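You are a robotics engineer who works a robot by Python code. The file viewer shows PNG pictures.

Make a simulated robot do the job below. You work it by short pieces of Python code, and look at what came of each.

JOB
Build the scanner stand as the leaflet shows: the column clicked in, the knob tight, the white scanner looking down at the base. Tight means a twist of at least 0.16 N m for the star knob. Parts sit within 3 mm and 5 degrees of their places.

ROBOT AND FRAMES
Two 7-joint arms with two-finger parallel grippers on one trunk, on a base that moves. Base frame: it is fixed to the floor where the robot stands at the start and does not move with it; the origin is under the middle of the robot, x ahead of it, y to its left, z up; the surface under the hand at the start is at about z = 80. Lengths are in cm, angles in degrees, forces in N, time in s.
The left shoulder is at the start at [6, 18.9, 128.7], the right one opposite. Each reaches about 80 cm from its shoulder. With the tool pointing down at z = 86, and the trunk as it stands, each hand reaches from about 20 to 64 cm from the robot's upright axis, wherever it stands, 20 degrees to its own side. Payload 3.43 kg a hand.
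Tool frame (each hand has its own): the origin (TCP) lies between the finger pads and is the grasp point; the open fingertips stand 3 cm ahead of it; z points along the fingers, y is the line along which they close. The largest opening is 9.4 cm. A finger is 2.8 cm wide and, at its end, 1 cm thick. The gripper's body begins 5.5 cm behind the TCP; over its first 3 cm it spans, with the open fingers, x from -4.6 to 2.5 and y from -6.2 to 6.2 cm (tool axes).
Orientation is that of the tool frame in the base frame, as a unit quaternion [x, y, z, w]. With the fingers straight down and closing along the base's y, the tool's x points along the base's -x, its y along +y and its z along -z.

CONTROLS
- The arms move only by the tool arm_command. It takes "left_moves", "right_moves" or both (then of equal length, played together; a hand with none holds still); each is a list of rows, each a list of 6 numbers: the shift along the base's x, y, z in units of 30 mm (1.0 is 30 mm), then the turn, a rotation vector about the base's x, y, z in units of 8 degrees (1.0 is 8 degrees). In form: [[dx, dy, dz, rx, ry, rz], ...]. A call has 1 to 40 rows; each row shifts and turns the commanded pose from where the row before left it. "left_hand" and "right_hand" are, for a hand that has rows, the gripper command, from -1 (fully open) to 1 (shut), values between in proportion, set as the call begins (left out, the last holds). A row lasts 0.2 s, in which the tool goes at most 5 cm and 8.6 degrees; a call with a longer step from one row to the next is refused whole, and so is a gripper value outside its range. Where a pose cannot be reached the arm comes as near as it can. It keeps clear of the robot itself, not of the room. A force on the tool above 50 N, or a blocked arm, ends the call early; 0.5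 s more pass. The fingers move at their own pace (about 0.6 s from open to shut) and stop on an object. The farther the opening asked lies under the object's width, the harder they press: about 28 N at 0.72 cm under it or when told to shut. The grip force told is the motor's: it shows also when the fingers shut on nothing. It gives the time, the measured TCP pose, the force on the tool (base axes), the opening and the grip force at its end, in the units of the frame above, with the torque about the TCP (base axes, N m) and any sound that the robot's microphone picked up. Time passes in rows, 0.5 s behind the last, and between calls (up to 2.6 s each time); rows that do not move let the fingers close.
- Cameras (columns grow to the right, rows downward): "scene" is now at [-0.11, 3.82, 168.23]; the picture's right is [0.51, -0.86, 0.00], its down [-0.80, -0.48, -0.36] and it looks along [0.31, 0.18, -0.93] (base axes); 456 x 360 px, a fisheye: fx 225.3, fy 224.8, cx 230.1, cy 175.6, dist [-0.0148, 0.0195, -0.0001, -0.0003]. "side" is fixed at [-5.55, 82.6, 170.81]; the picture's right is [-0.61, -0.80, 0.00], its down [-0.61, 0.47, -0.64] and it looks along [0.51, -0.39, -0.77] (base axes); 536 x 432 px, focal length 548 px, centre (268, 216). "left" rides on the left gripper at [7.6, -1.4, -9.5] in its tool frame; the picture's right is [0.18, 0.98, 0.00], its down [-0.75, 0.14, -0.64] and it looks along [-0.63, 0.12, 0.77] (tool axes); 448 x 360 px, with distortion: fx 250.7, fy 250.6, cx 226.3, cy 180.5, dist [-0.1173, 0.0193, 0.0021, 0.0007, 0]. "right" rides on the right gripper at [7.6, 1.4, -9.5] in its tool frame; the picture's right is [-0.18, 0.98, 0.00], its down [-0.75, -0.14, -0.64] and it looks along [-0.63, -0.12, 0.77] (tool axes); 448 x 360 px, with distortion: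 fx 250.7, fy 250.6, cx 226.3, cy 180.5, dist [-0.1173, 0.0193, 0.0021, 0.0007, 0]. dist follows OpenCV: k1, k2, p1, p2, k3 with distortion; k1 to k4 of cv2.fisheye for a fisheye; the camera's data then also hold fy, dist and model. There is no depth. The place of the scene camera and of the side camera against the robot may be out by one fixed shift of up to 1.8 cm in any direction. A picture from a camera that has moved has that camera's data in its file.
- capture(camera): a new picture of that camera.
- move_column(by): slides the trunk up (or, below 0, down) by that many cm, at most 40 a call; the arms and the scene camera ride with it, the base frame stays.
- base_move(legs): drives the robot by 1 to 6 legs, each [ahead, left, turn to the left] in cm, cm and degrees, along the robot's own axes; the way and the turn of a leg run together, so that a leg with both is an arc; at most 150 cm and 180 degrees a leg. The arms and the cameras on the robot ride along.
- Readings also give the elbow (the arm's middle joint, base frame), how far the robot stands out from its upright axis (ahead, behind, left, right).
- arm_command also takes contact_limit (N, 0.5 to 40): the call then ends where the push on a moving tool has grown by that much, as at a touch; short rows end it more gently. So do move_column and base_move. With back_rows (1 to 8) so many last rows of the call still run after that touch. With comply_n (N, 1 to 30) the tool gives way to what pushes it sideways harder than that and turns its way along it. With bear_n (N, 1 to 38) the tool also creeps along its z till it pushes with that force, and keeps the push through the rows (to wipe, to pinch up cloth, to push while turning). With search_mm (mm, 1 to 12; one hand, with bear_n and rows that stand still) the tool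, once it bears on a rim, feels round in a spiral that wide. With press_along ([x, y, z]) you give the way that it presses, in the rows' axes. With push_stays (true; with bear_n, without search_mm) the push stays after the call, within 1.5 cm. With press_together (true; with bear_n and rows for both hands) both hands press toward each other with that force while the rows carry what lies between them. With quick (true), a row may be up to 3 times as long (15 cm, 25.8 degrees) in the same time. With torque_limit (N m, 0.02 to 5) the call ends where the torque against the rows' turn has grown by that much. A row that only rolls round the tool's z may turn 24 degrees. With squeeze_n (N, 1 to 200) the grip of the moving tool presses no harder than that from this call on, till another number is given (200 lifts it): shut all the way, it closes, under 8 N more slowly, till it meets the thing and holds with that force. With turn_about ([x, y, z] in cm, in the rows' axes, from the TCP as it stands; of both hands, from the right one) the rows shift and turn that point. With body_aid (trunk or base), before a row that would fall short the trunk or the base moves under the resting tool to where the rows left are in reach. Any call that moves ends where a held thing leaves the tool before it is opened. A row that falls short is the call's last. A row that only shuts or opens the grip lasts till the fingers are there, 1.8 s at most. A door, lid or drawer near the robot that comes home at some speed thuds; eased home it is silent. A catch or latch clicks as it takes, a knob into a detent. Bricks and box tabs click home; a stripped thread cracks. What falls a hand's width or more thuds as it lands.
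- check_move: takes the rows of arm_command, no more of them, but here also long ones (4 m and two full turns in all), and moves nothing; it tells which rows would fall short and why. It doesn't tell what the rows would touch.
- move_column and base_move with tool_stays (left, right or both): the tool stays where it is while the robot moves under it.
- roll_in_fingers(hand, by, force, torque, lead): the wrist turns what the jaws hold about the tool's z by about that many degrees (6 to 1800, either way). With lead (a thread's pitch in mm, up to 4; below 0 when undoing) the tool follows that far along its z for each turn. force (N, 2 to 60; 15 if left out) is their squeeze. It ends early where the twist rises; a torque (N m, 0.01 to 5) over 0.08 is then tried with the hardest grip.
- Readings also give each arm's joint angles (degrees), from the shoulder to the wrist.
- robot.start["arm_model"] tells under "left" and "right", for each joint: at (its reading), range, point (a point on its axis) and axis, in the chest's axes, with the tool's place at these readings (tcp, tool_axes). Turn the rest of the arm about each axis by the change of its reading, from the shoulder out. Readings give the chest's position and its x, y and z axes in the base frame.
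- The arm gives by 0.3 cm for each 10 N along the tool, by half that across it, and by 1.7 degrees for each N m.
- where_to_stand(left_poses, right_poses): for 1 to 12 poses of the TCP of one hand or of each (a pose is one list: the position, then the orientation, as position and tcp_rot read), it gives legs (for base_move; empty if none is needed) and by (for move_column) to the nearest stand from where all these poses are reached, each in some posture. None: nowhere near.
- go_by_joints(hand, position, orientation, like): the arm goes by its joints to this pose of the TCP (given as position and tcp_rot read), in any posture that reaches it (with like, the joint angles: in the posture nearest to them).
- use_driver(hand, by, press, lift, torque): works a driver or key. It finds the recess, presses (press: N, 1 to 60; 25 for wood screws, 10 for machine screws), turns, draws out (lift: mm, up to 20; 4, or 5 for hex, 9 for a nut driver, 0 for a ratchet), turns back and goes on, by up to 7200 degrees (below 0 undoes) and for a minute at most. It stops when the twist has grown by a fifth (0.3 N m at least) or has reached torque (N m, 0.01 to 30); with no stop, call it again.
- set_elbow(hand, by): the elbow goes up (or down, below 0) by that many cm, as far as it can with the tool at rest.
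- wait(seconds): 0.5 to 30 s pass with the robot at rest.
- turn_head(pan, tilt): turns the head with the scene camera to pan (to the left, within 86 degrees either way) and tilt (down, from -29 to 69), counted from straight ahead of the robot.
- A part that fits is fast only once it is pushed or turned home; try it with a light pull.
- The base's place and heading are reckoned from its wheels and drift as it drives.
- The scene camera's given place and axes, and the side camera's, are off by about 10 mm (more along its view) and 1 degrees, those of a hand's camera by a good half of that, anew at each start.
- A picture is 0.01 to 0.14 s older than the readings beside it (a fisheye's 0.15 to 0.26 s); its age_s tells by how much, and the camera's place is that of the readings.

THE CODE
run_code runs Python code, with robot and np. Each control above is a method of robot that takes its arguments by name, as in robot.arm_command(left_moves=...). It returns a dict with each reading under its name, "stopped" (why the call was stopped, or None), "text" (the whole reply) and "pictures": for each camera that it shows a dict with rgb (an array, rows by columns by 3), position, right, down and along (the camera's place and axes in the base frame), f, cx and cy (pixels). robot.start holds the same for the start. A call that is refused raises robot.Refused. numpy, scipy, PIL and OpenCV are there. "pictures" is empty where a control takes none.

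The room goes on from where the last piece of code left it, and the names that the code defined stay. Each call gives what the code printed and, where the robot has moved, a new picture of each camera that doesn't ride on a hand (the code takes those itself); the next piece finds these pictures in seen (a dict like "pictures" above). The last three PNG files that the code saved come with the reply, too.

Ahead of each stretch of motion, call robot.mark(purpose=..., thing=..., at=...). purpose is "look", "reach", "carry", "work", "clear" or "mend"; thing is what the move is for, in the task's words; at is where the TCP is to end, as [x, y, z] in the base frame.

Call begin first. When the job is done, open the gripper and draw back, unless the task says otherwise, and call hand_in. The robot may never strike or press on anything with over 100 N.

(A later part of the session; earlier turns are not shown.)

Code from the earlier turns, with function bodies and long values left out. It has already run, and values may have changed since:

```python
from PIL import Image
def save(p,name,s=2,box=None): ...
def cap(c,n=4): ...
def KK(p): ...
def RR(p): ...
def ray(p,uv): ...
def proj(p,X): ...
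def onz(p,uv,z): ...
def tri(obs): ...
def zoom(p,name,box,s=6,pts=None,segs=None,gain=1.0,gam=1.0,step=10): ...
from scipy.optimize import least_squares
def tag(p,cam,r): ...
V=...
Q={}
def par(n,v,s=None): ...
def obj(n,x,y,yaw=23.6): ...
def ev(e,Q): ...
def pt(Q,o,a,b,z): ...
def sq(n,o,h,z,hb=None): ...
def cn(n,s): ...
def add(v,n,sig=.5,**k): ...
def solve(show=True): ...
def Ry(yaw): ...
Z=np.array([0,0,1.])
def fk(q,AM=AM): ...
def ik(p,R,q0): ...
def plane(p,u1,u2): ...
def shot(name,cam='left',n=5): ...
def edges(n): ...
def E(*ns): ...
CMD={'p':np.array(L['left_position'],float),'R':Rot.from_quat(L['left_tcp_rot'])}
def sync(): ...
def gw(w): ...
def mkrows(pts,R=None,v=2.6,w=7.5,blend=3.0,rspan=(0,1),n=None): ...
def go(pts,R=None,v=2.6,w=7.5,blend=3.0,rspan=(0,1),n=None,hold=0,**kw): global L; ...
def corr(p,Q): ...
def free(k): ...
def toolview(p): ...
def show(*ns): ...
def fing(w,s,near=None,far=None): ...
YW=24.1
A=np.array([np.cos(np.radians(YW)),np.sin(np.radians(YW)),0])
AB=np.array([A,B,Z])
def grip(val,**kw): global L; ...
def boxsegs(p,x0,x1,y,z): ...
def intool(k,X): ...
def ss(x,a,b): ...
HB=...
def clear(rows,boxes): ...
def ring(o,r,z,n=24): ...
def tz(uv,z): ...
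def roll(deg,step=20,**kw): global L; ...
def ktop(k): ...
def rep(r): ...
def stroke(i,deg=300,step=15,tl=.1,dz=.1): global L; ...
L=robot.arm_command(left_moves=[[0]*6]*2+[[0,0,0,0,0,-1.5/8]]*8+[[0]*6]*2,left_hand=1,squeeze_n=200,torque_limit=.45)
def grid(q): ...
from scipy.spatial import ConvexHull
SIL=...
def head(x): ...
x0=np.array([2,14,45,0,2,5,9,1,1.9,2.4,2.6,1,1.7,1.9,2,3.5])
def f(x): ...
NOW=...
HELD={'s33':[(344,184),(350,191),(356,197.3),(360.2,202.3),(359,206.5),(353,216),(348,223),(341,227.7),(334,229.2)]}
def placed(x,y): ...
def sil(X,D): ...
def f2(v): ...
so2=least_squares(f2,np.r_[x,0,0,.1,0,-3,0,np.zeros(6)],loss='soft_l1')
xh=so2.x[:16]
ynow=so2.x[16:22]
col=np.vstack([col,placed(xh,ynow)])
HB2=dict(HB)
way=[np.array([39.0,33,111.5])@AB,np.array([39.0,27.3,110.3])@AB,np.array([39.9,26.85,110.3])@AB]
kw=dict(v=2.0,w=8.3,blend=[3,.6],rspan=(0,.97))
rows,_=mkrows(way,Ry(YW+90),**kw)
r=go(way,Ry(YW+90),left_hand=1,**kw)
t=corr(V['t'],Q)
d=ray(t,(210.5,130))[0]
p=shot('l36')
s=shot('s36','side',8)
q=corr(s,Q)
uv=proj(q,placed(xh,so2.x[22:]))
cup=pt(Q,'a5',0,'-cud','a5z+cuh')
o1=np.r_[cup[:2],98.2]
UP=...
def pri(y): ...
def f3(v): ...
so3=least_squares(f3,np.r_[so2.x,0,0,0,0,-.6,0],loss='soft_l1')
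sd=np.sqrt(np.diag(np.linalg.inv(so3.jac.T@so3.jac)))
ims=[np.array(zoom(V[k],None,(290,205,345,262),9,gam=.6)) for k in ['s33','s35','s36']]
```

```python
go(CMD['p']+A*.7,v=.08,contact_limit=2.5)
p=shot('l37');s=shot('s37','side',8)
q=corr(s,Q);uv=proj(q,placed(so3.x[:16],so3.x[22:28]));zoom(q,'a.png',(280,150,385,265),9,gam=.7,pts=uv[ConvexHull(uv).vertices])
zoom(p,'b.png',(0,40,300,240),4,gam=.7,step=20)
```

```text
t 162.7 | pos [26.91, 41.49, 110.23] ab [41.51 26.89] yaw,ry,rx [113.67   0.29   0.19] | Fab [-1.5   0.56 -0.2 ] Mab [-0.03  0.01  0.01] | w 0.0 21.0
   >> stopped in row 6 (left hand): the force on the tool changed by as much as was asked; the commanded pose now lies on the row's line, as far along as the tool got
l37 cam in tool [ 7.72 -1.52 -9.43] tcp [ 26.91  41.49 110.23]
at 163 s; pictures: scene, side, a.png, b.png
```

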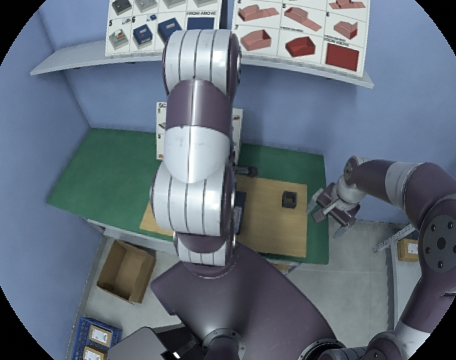

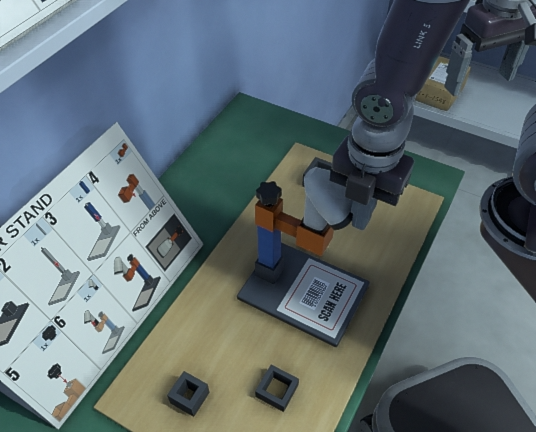

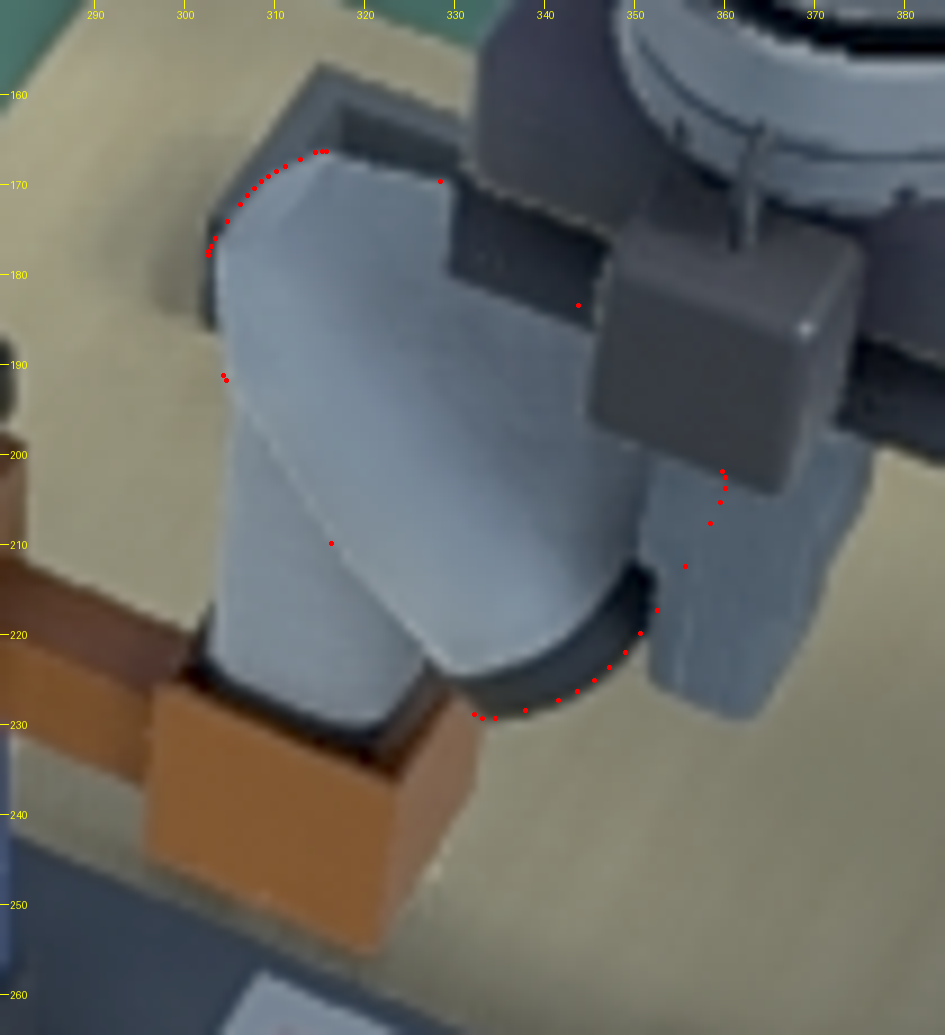

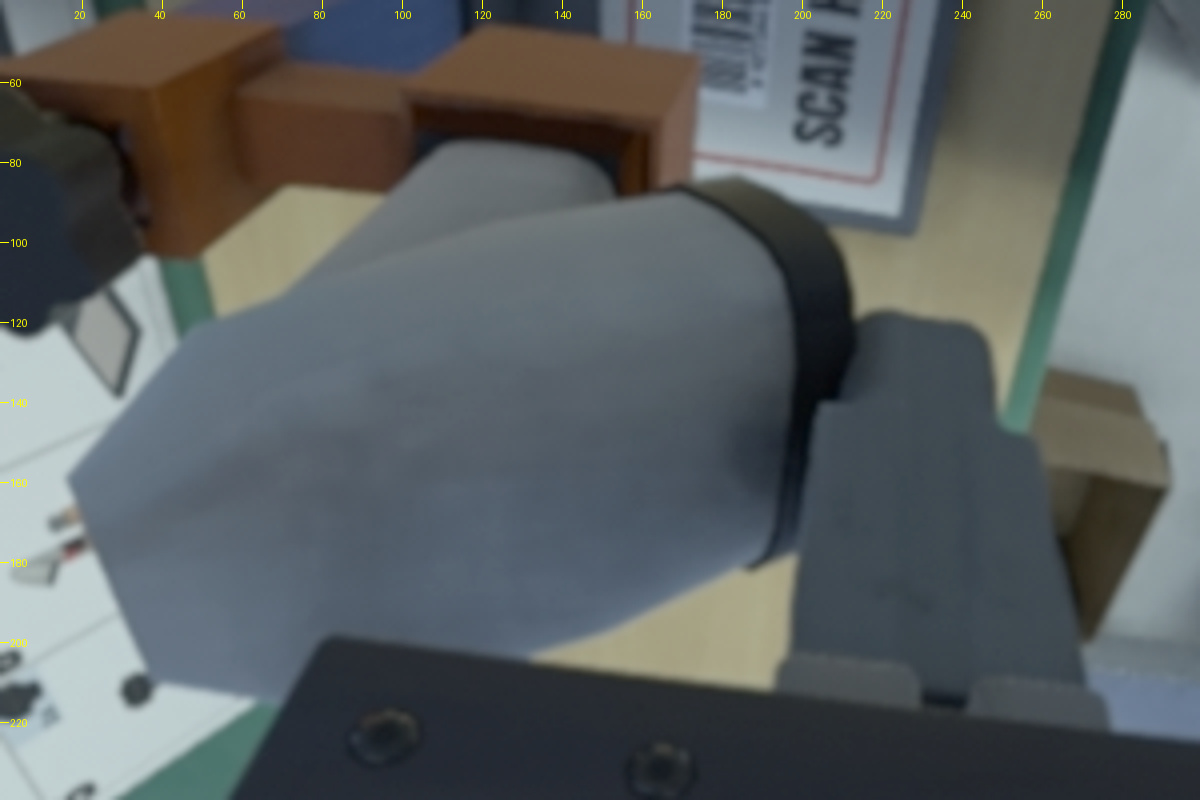

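```python
sync();go(CMD['p']+A*.65+Z*.7,v=.12,contact_limit=4)
p=shot('l38');s=shot('s38','side',8)
q=corr(s,Q);uv=proj(q,placed(so3.x[:16],so3.x[22:28]));zoom(q,'a.png',(280,150,385,265),9,gam=.7,pts=uv[ConvexHull(uv).vertices])
zoom(p,'b.png',(0,40,300,240),4,gam=.7,step=20)
def edge_u(k,v,u0,u1):
    r=V[k]['rgb'].astype(float)[v,u0:u1,2];d=np.diff(r);i=d.argmax();w=np.clip(d[max(i-1,0):i+2],0,None);return u0+.5+(w*np.arange(max(i-1,0),max(i-1,0)+len(w))).sum()/w.sum()
def back(k):
    q=corr(V[k],Q);o=[]
    for vs in(range(196,204),range(219,223)):
        u=np.mean([edge_u(k,v,296,314) for v in vs]);d=AB@ray(q,(u,np.mean(vs)))[0];p0=AB@q['position'];X=p0+d*((AB@cup)[1]+1.1-p0[1])/d[1]-AB@o1;o+=[u,X[0],X[2]]
    return np.array(o)
for k in('s33','s35','s36','s37','s38'): print(k,back(k))
```

```text
t 164.9 | pos [27.63, 41.69, 110.94] ab [42.24 26.77] yaw,ry,rx [113.67   0.29   0.19] | Fab [-1.76  0.24  0.8 ] Mab [0.02 0.02 0.02] | w 0.0 20.7
l38 cam in tool [ 7.65 -1.46 -9.47] tcp [ 27.63  41.69 110.94]
s33 [305.96   1.43  10.07 303.31   1.63   5.01]
s35 [308.52   1.02  10.3  304.7    1.4    5.15]
s36 [306.73   1.31  10.14 303.22   1.65   5.  ]
s37 [305.1    1.57   9.99 302.92   1.7    4.97]
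s38 [301.18   2.21   9.64 302.16   1.83   4.89]
at 165 s; pictures: scene, side, a.png, b.png
```

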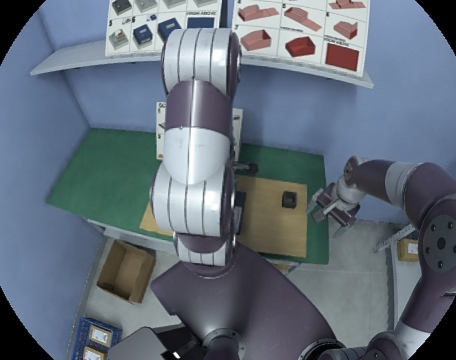

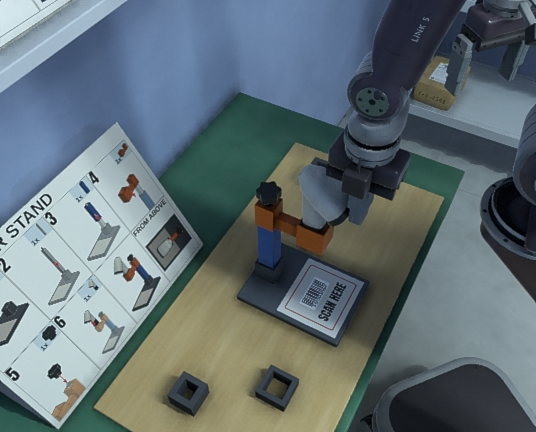

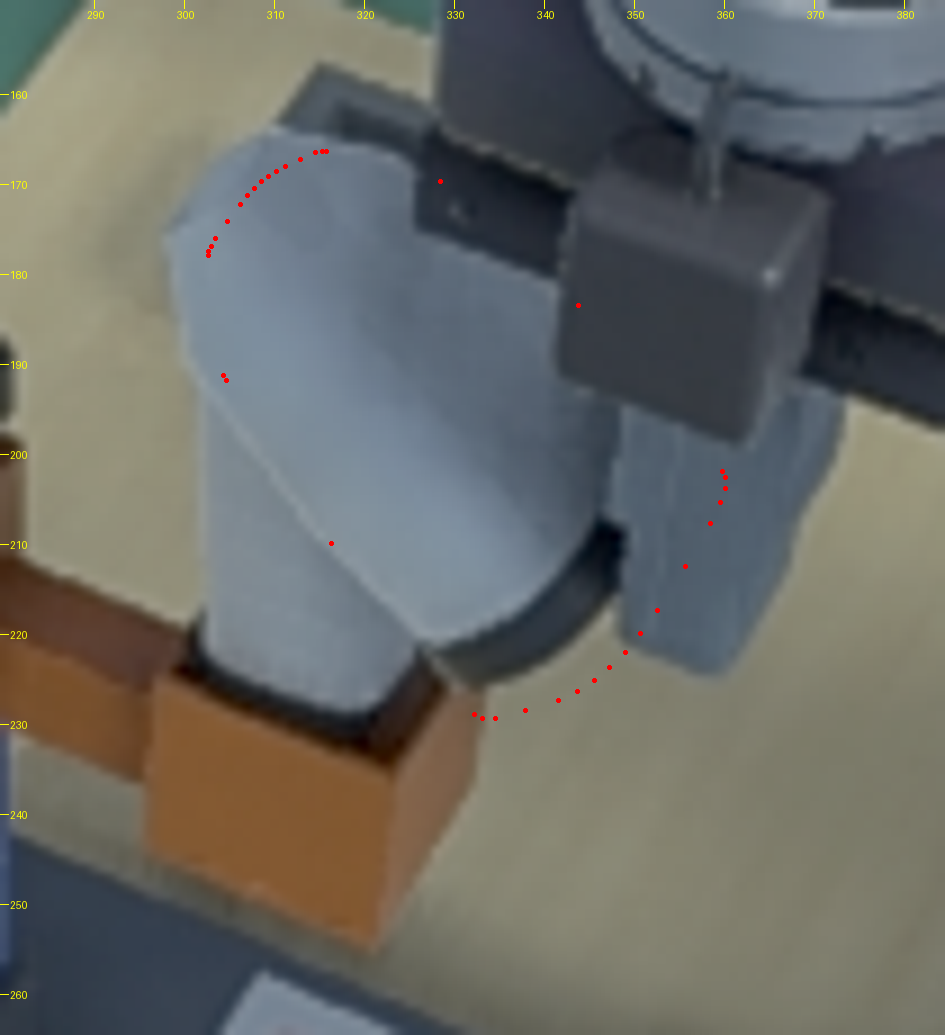

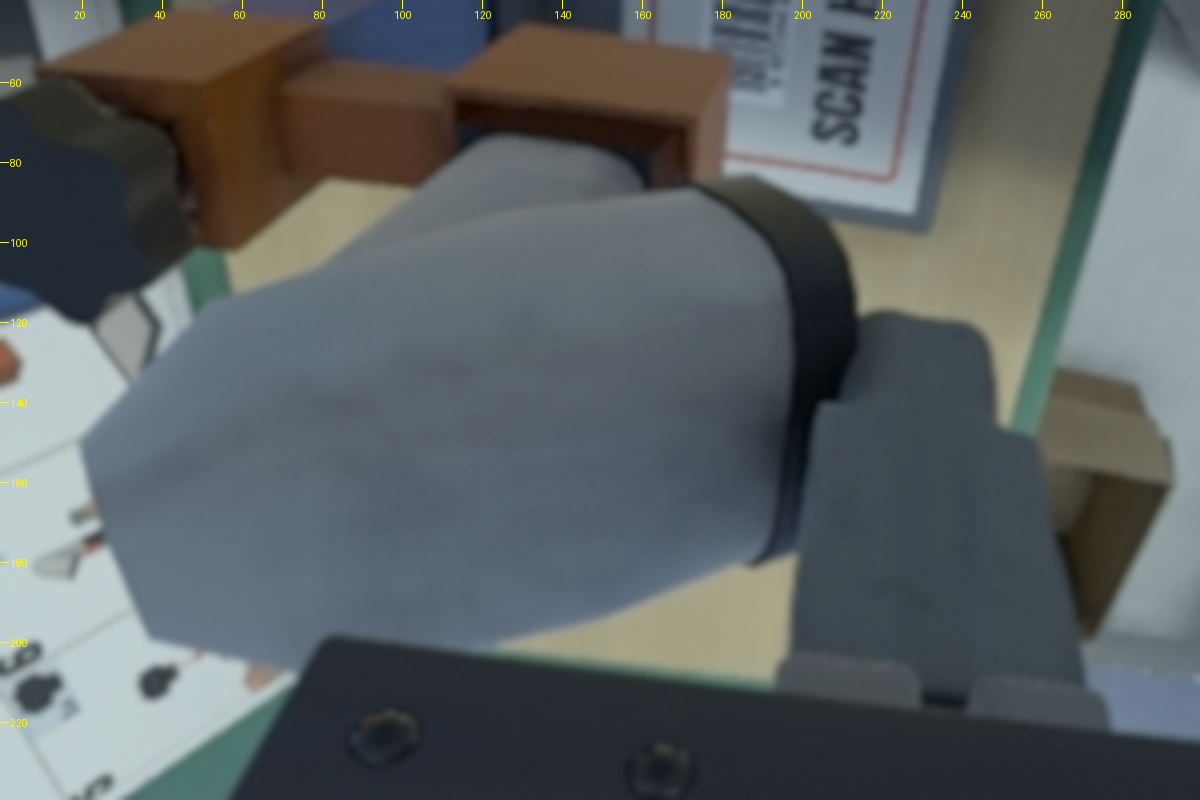

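```python
sync();g=CMD['p'].copy()
go([g-A*.6-Z*.42,g-A*1.9-Z*.55],v=.075,blend=.15)
p=shot('l39');s=shot('s39','side',8)
q=corr(s,Q);uv=proj(q,placed(so3.x[:16],so3.x[22:28]));zoom(q,'a.png',(280,150,385,265),9,gam=.7,pts=uv[ConvexHull(uv).vertices])
zoom(p,'b.png',(0,40,300,240),4,gam=.7,step=20)
for k in('s33','s35','s37','s39'): print(k,back(k))
```

```text
t 170.8 | pos [25.89, 41.12, 110.37] ab [40.42 26.96] yaw,ry,rx [113.67   0.29   0.19] | Fab [-0.4  -0.15 -0.2 ] Mab [0.01 0.02 0.02] | w 0.0 21.2
l39 cam in tool [ 7.68 -1.39 -9.41] tcp [ 25.89  41.12 110.37]
s33 [305.96   1.43  10.07 303.31   1.63   5.01]
s35 [308.52   1.02  10.3  304.7    1.4    5.15]
s37 [305.1    1.57   9.99 302.92   1.7    4.97]
s39 [307.24   1.23  10.18 304.     1.51   5.08]
at 171 s; pictures: scene, side, a.png, b.png
```

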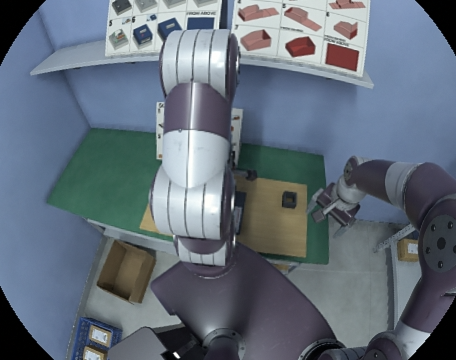

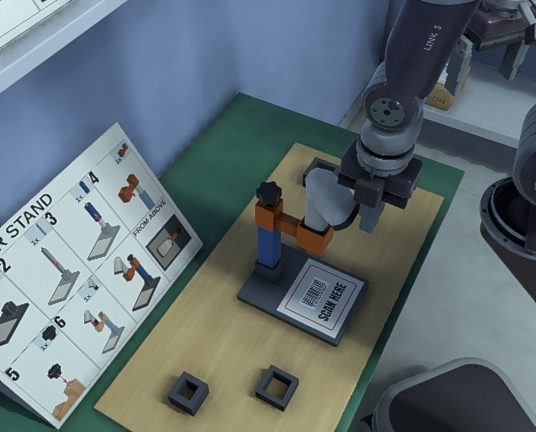

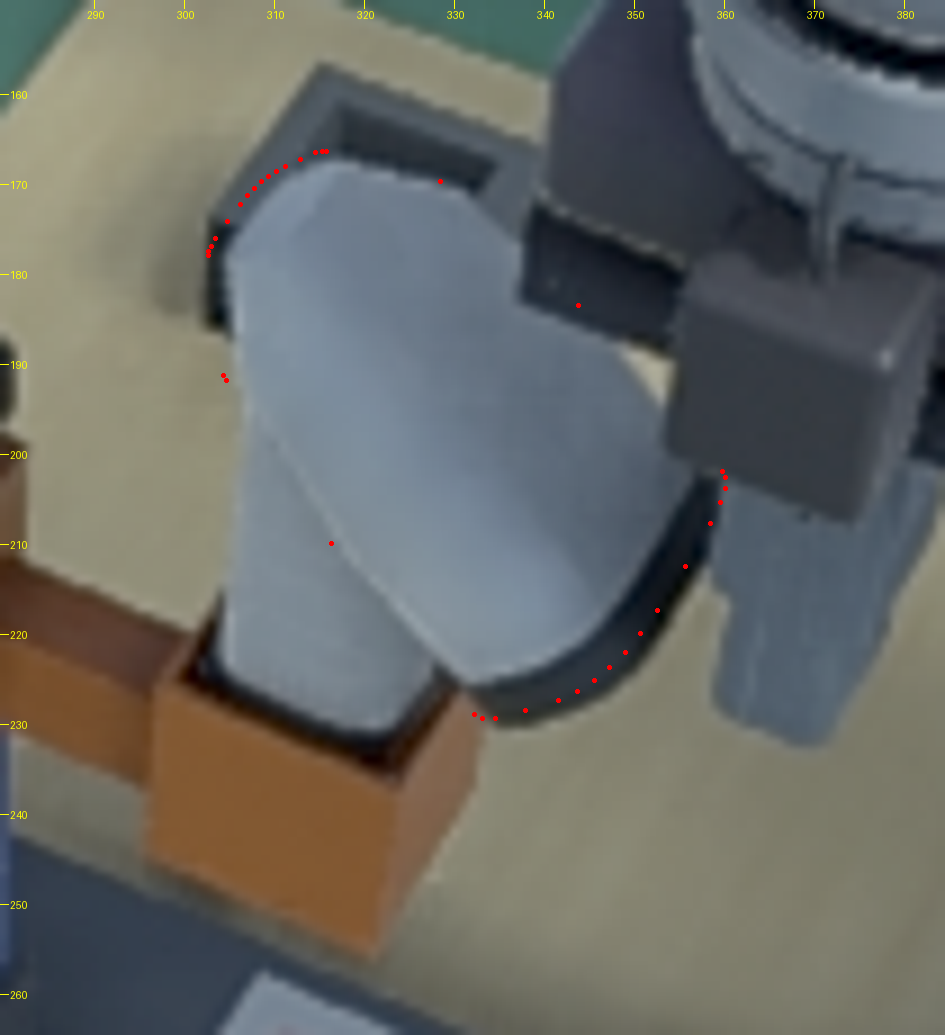

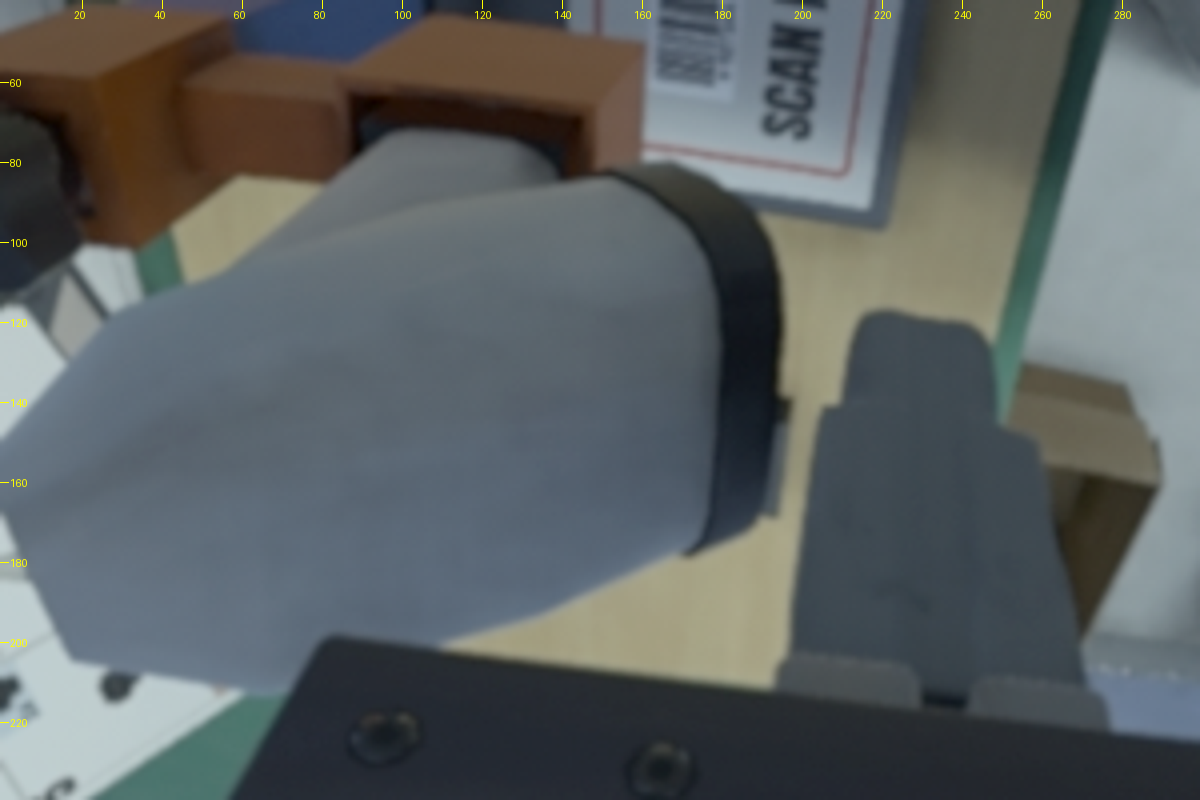

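```python
end=np.array([42,14.5,121])@AB
robot.mark(purpose='clear',thing='white scanner',at=end.round(1).tolist())
sync();go(np.array([40,20,115])@AB,v=2.4)
assert not L['stopped']
go(end,v=2.4,left_hand=-1)
s=shot('s40','side',8)
L=robot.wait(seconds=4)
s=shot('s41','side',8);p=shot('l41')
for k in('s33','s35','s39','s40','s41'): print(k,back(k))
print('change in scanner region',np.abs(V['s40']['rgb'][160:240,295:368].astype(float)-V['s41']['rgb'][160:240,295:368]).mean())
q=corr(s,Q);uv=proj(q,placed(so3.x[:16],so3.x[22:28]));zoom(q,'a.png',(225,150,385,360),5,gam=.8,pts=uv[ConvexHull(uv).vertices],segs=E('label'))
ims=[np.array(zoom(V[k],None,(290,155,368,262),7,gam=.7)) for k in ['s39','s40','s41']];Image.fromarray(np.hstack(ims)).save('b.png')
zoom(p,'c.png',(0,0,448,260),3,gam=.8,step=40)
```

```text
t 172.5 | pos [28.38, 34.47, 114.92] ab [39.98 19.88] yaw,ry,rx [113.67   0.    -0.  ] | Fab [-0.95 -0.89  0.1 ] Mab [-0.06  0.02  0.  ] | w 0.0 20.9
t 174.1 | pos [32.32, 30.29, 120.77] ab [41.87 14.45] yaw,ry,rx [113.67   0.13   0.22] | Fab [-0.65  0.51 -0.2 ] Mab [-0.01 -0.03  0.06] | w 9.4 0.1
l41 cam in tool [ 7.68 -1.45 -9.49] tcp [ 32.36  30.29 120.81]
s33 [305.96   1.43  10.07 303.31   1.63   5.01]
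s35 [308.52   1.02  10.3  304.7    1.4    5.15]
s39 [307.24   1.23  10.18 304.     1.51   5.08]
s40 [305.84   1.45  10.06 304.     1.51   5.08]
s41 [305.88   1.45  10.06 304.     1.51   5.08]
change in scanner region 0.3284817351598174
at 178 s; pictures: scene, side, a.png, b.png, c.png
```

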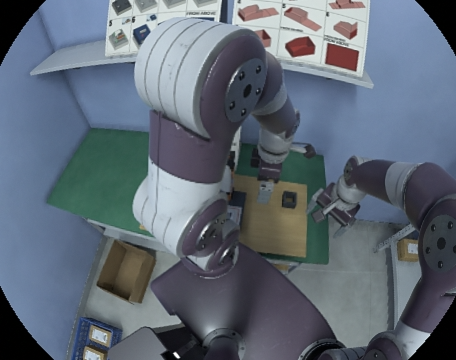

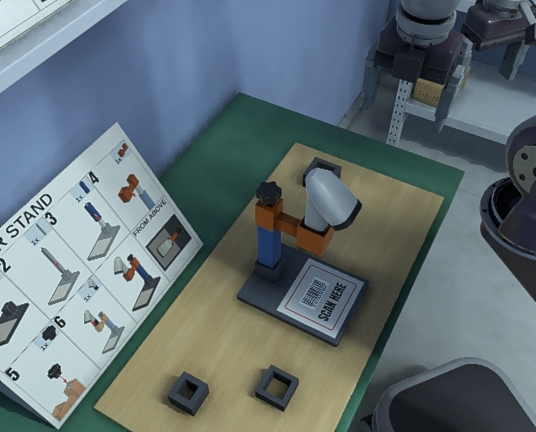

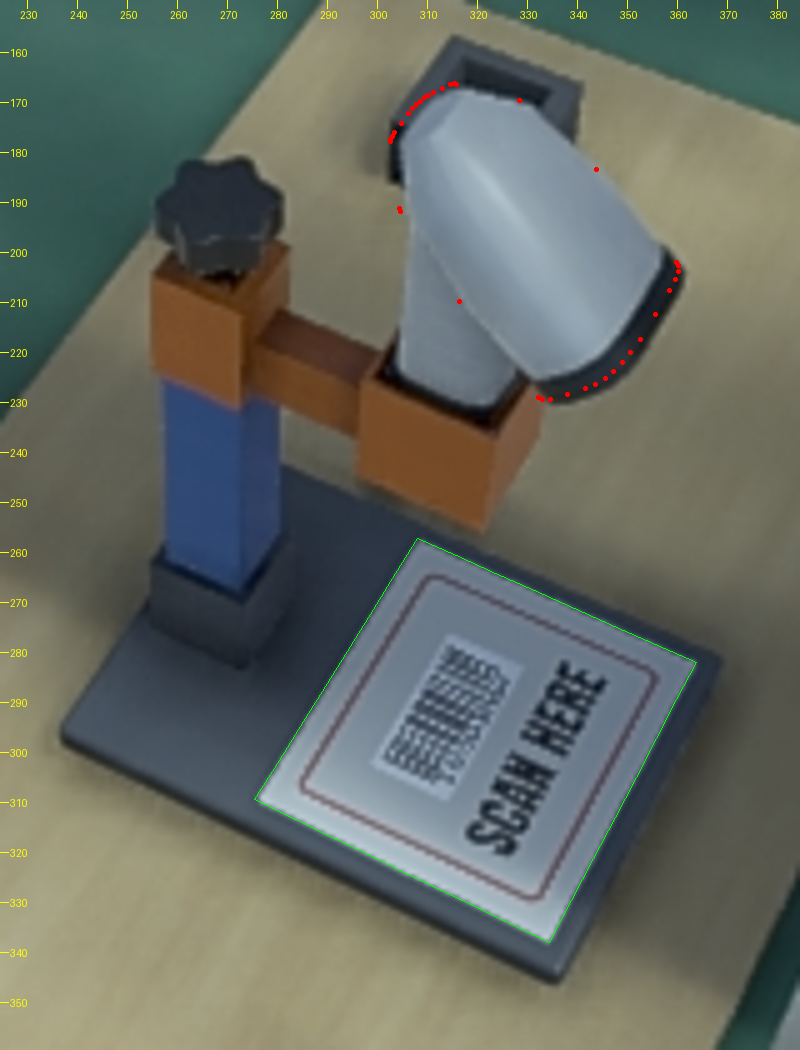

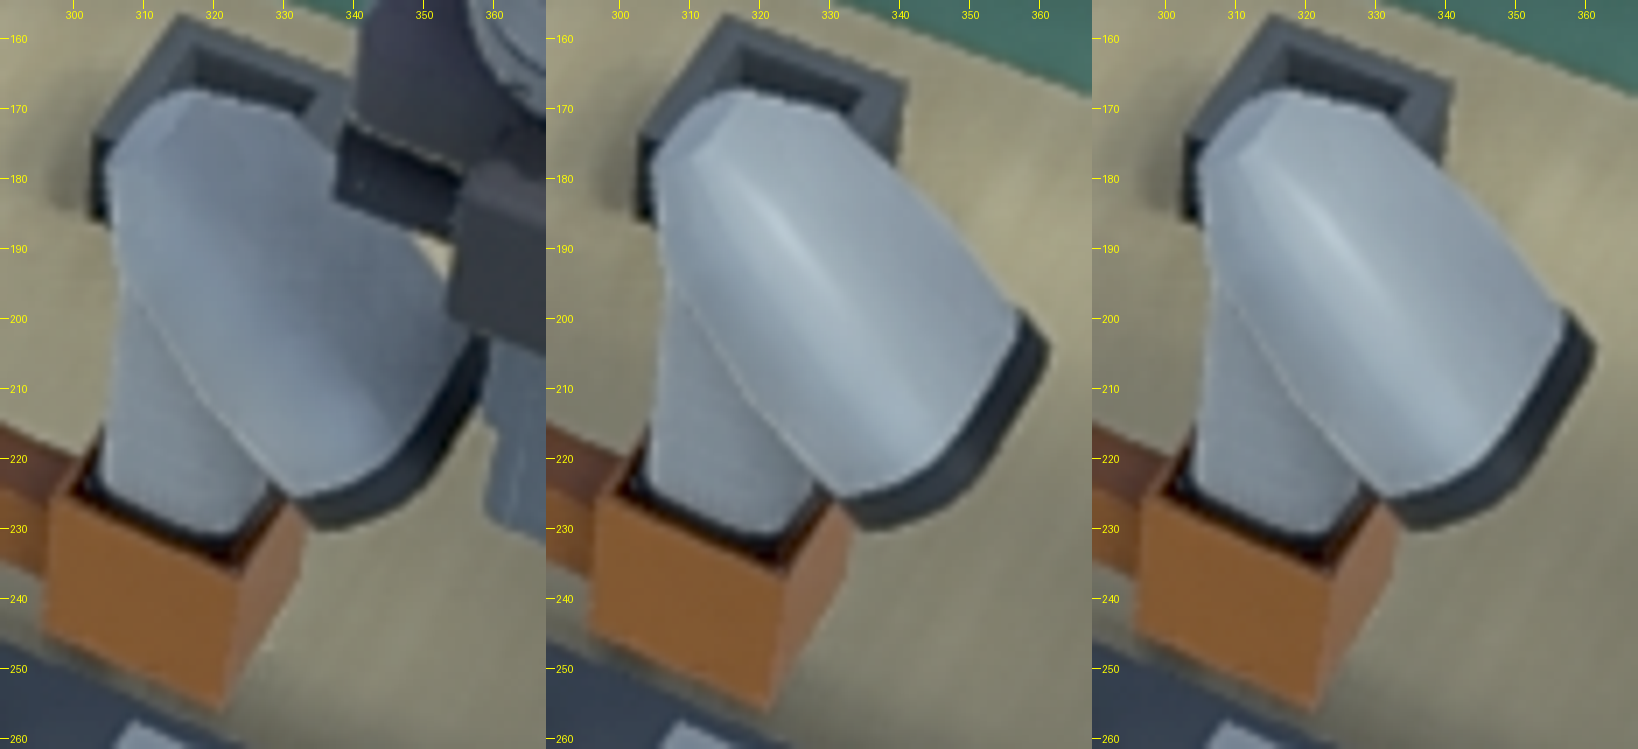

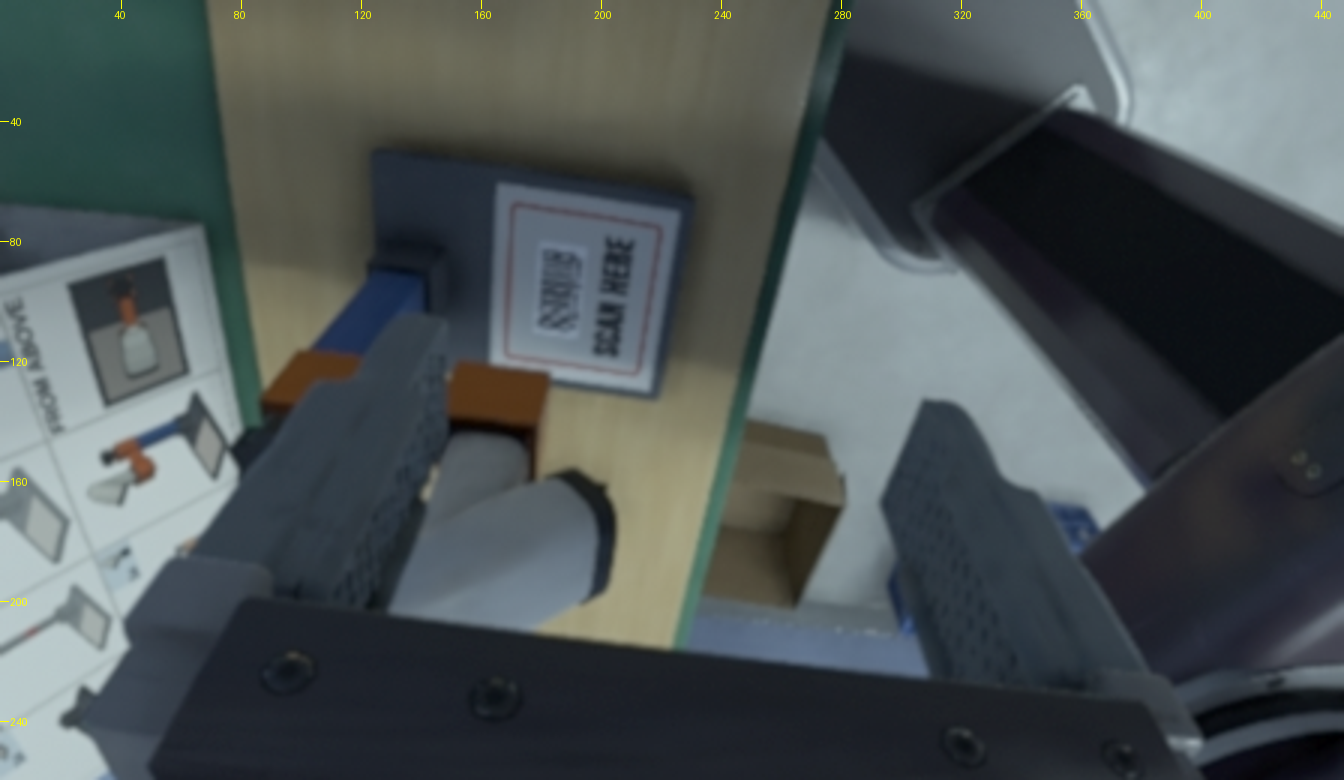

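Request:
hand_in()

```text
Handed in.
```

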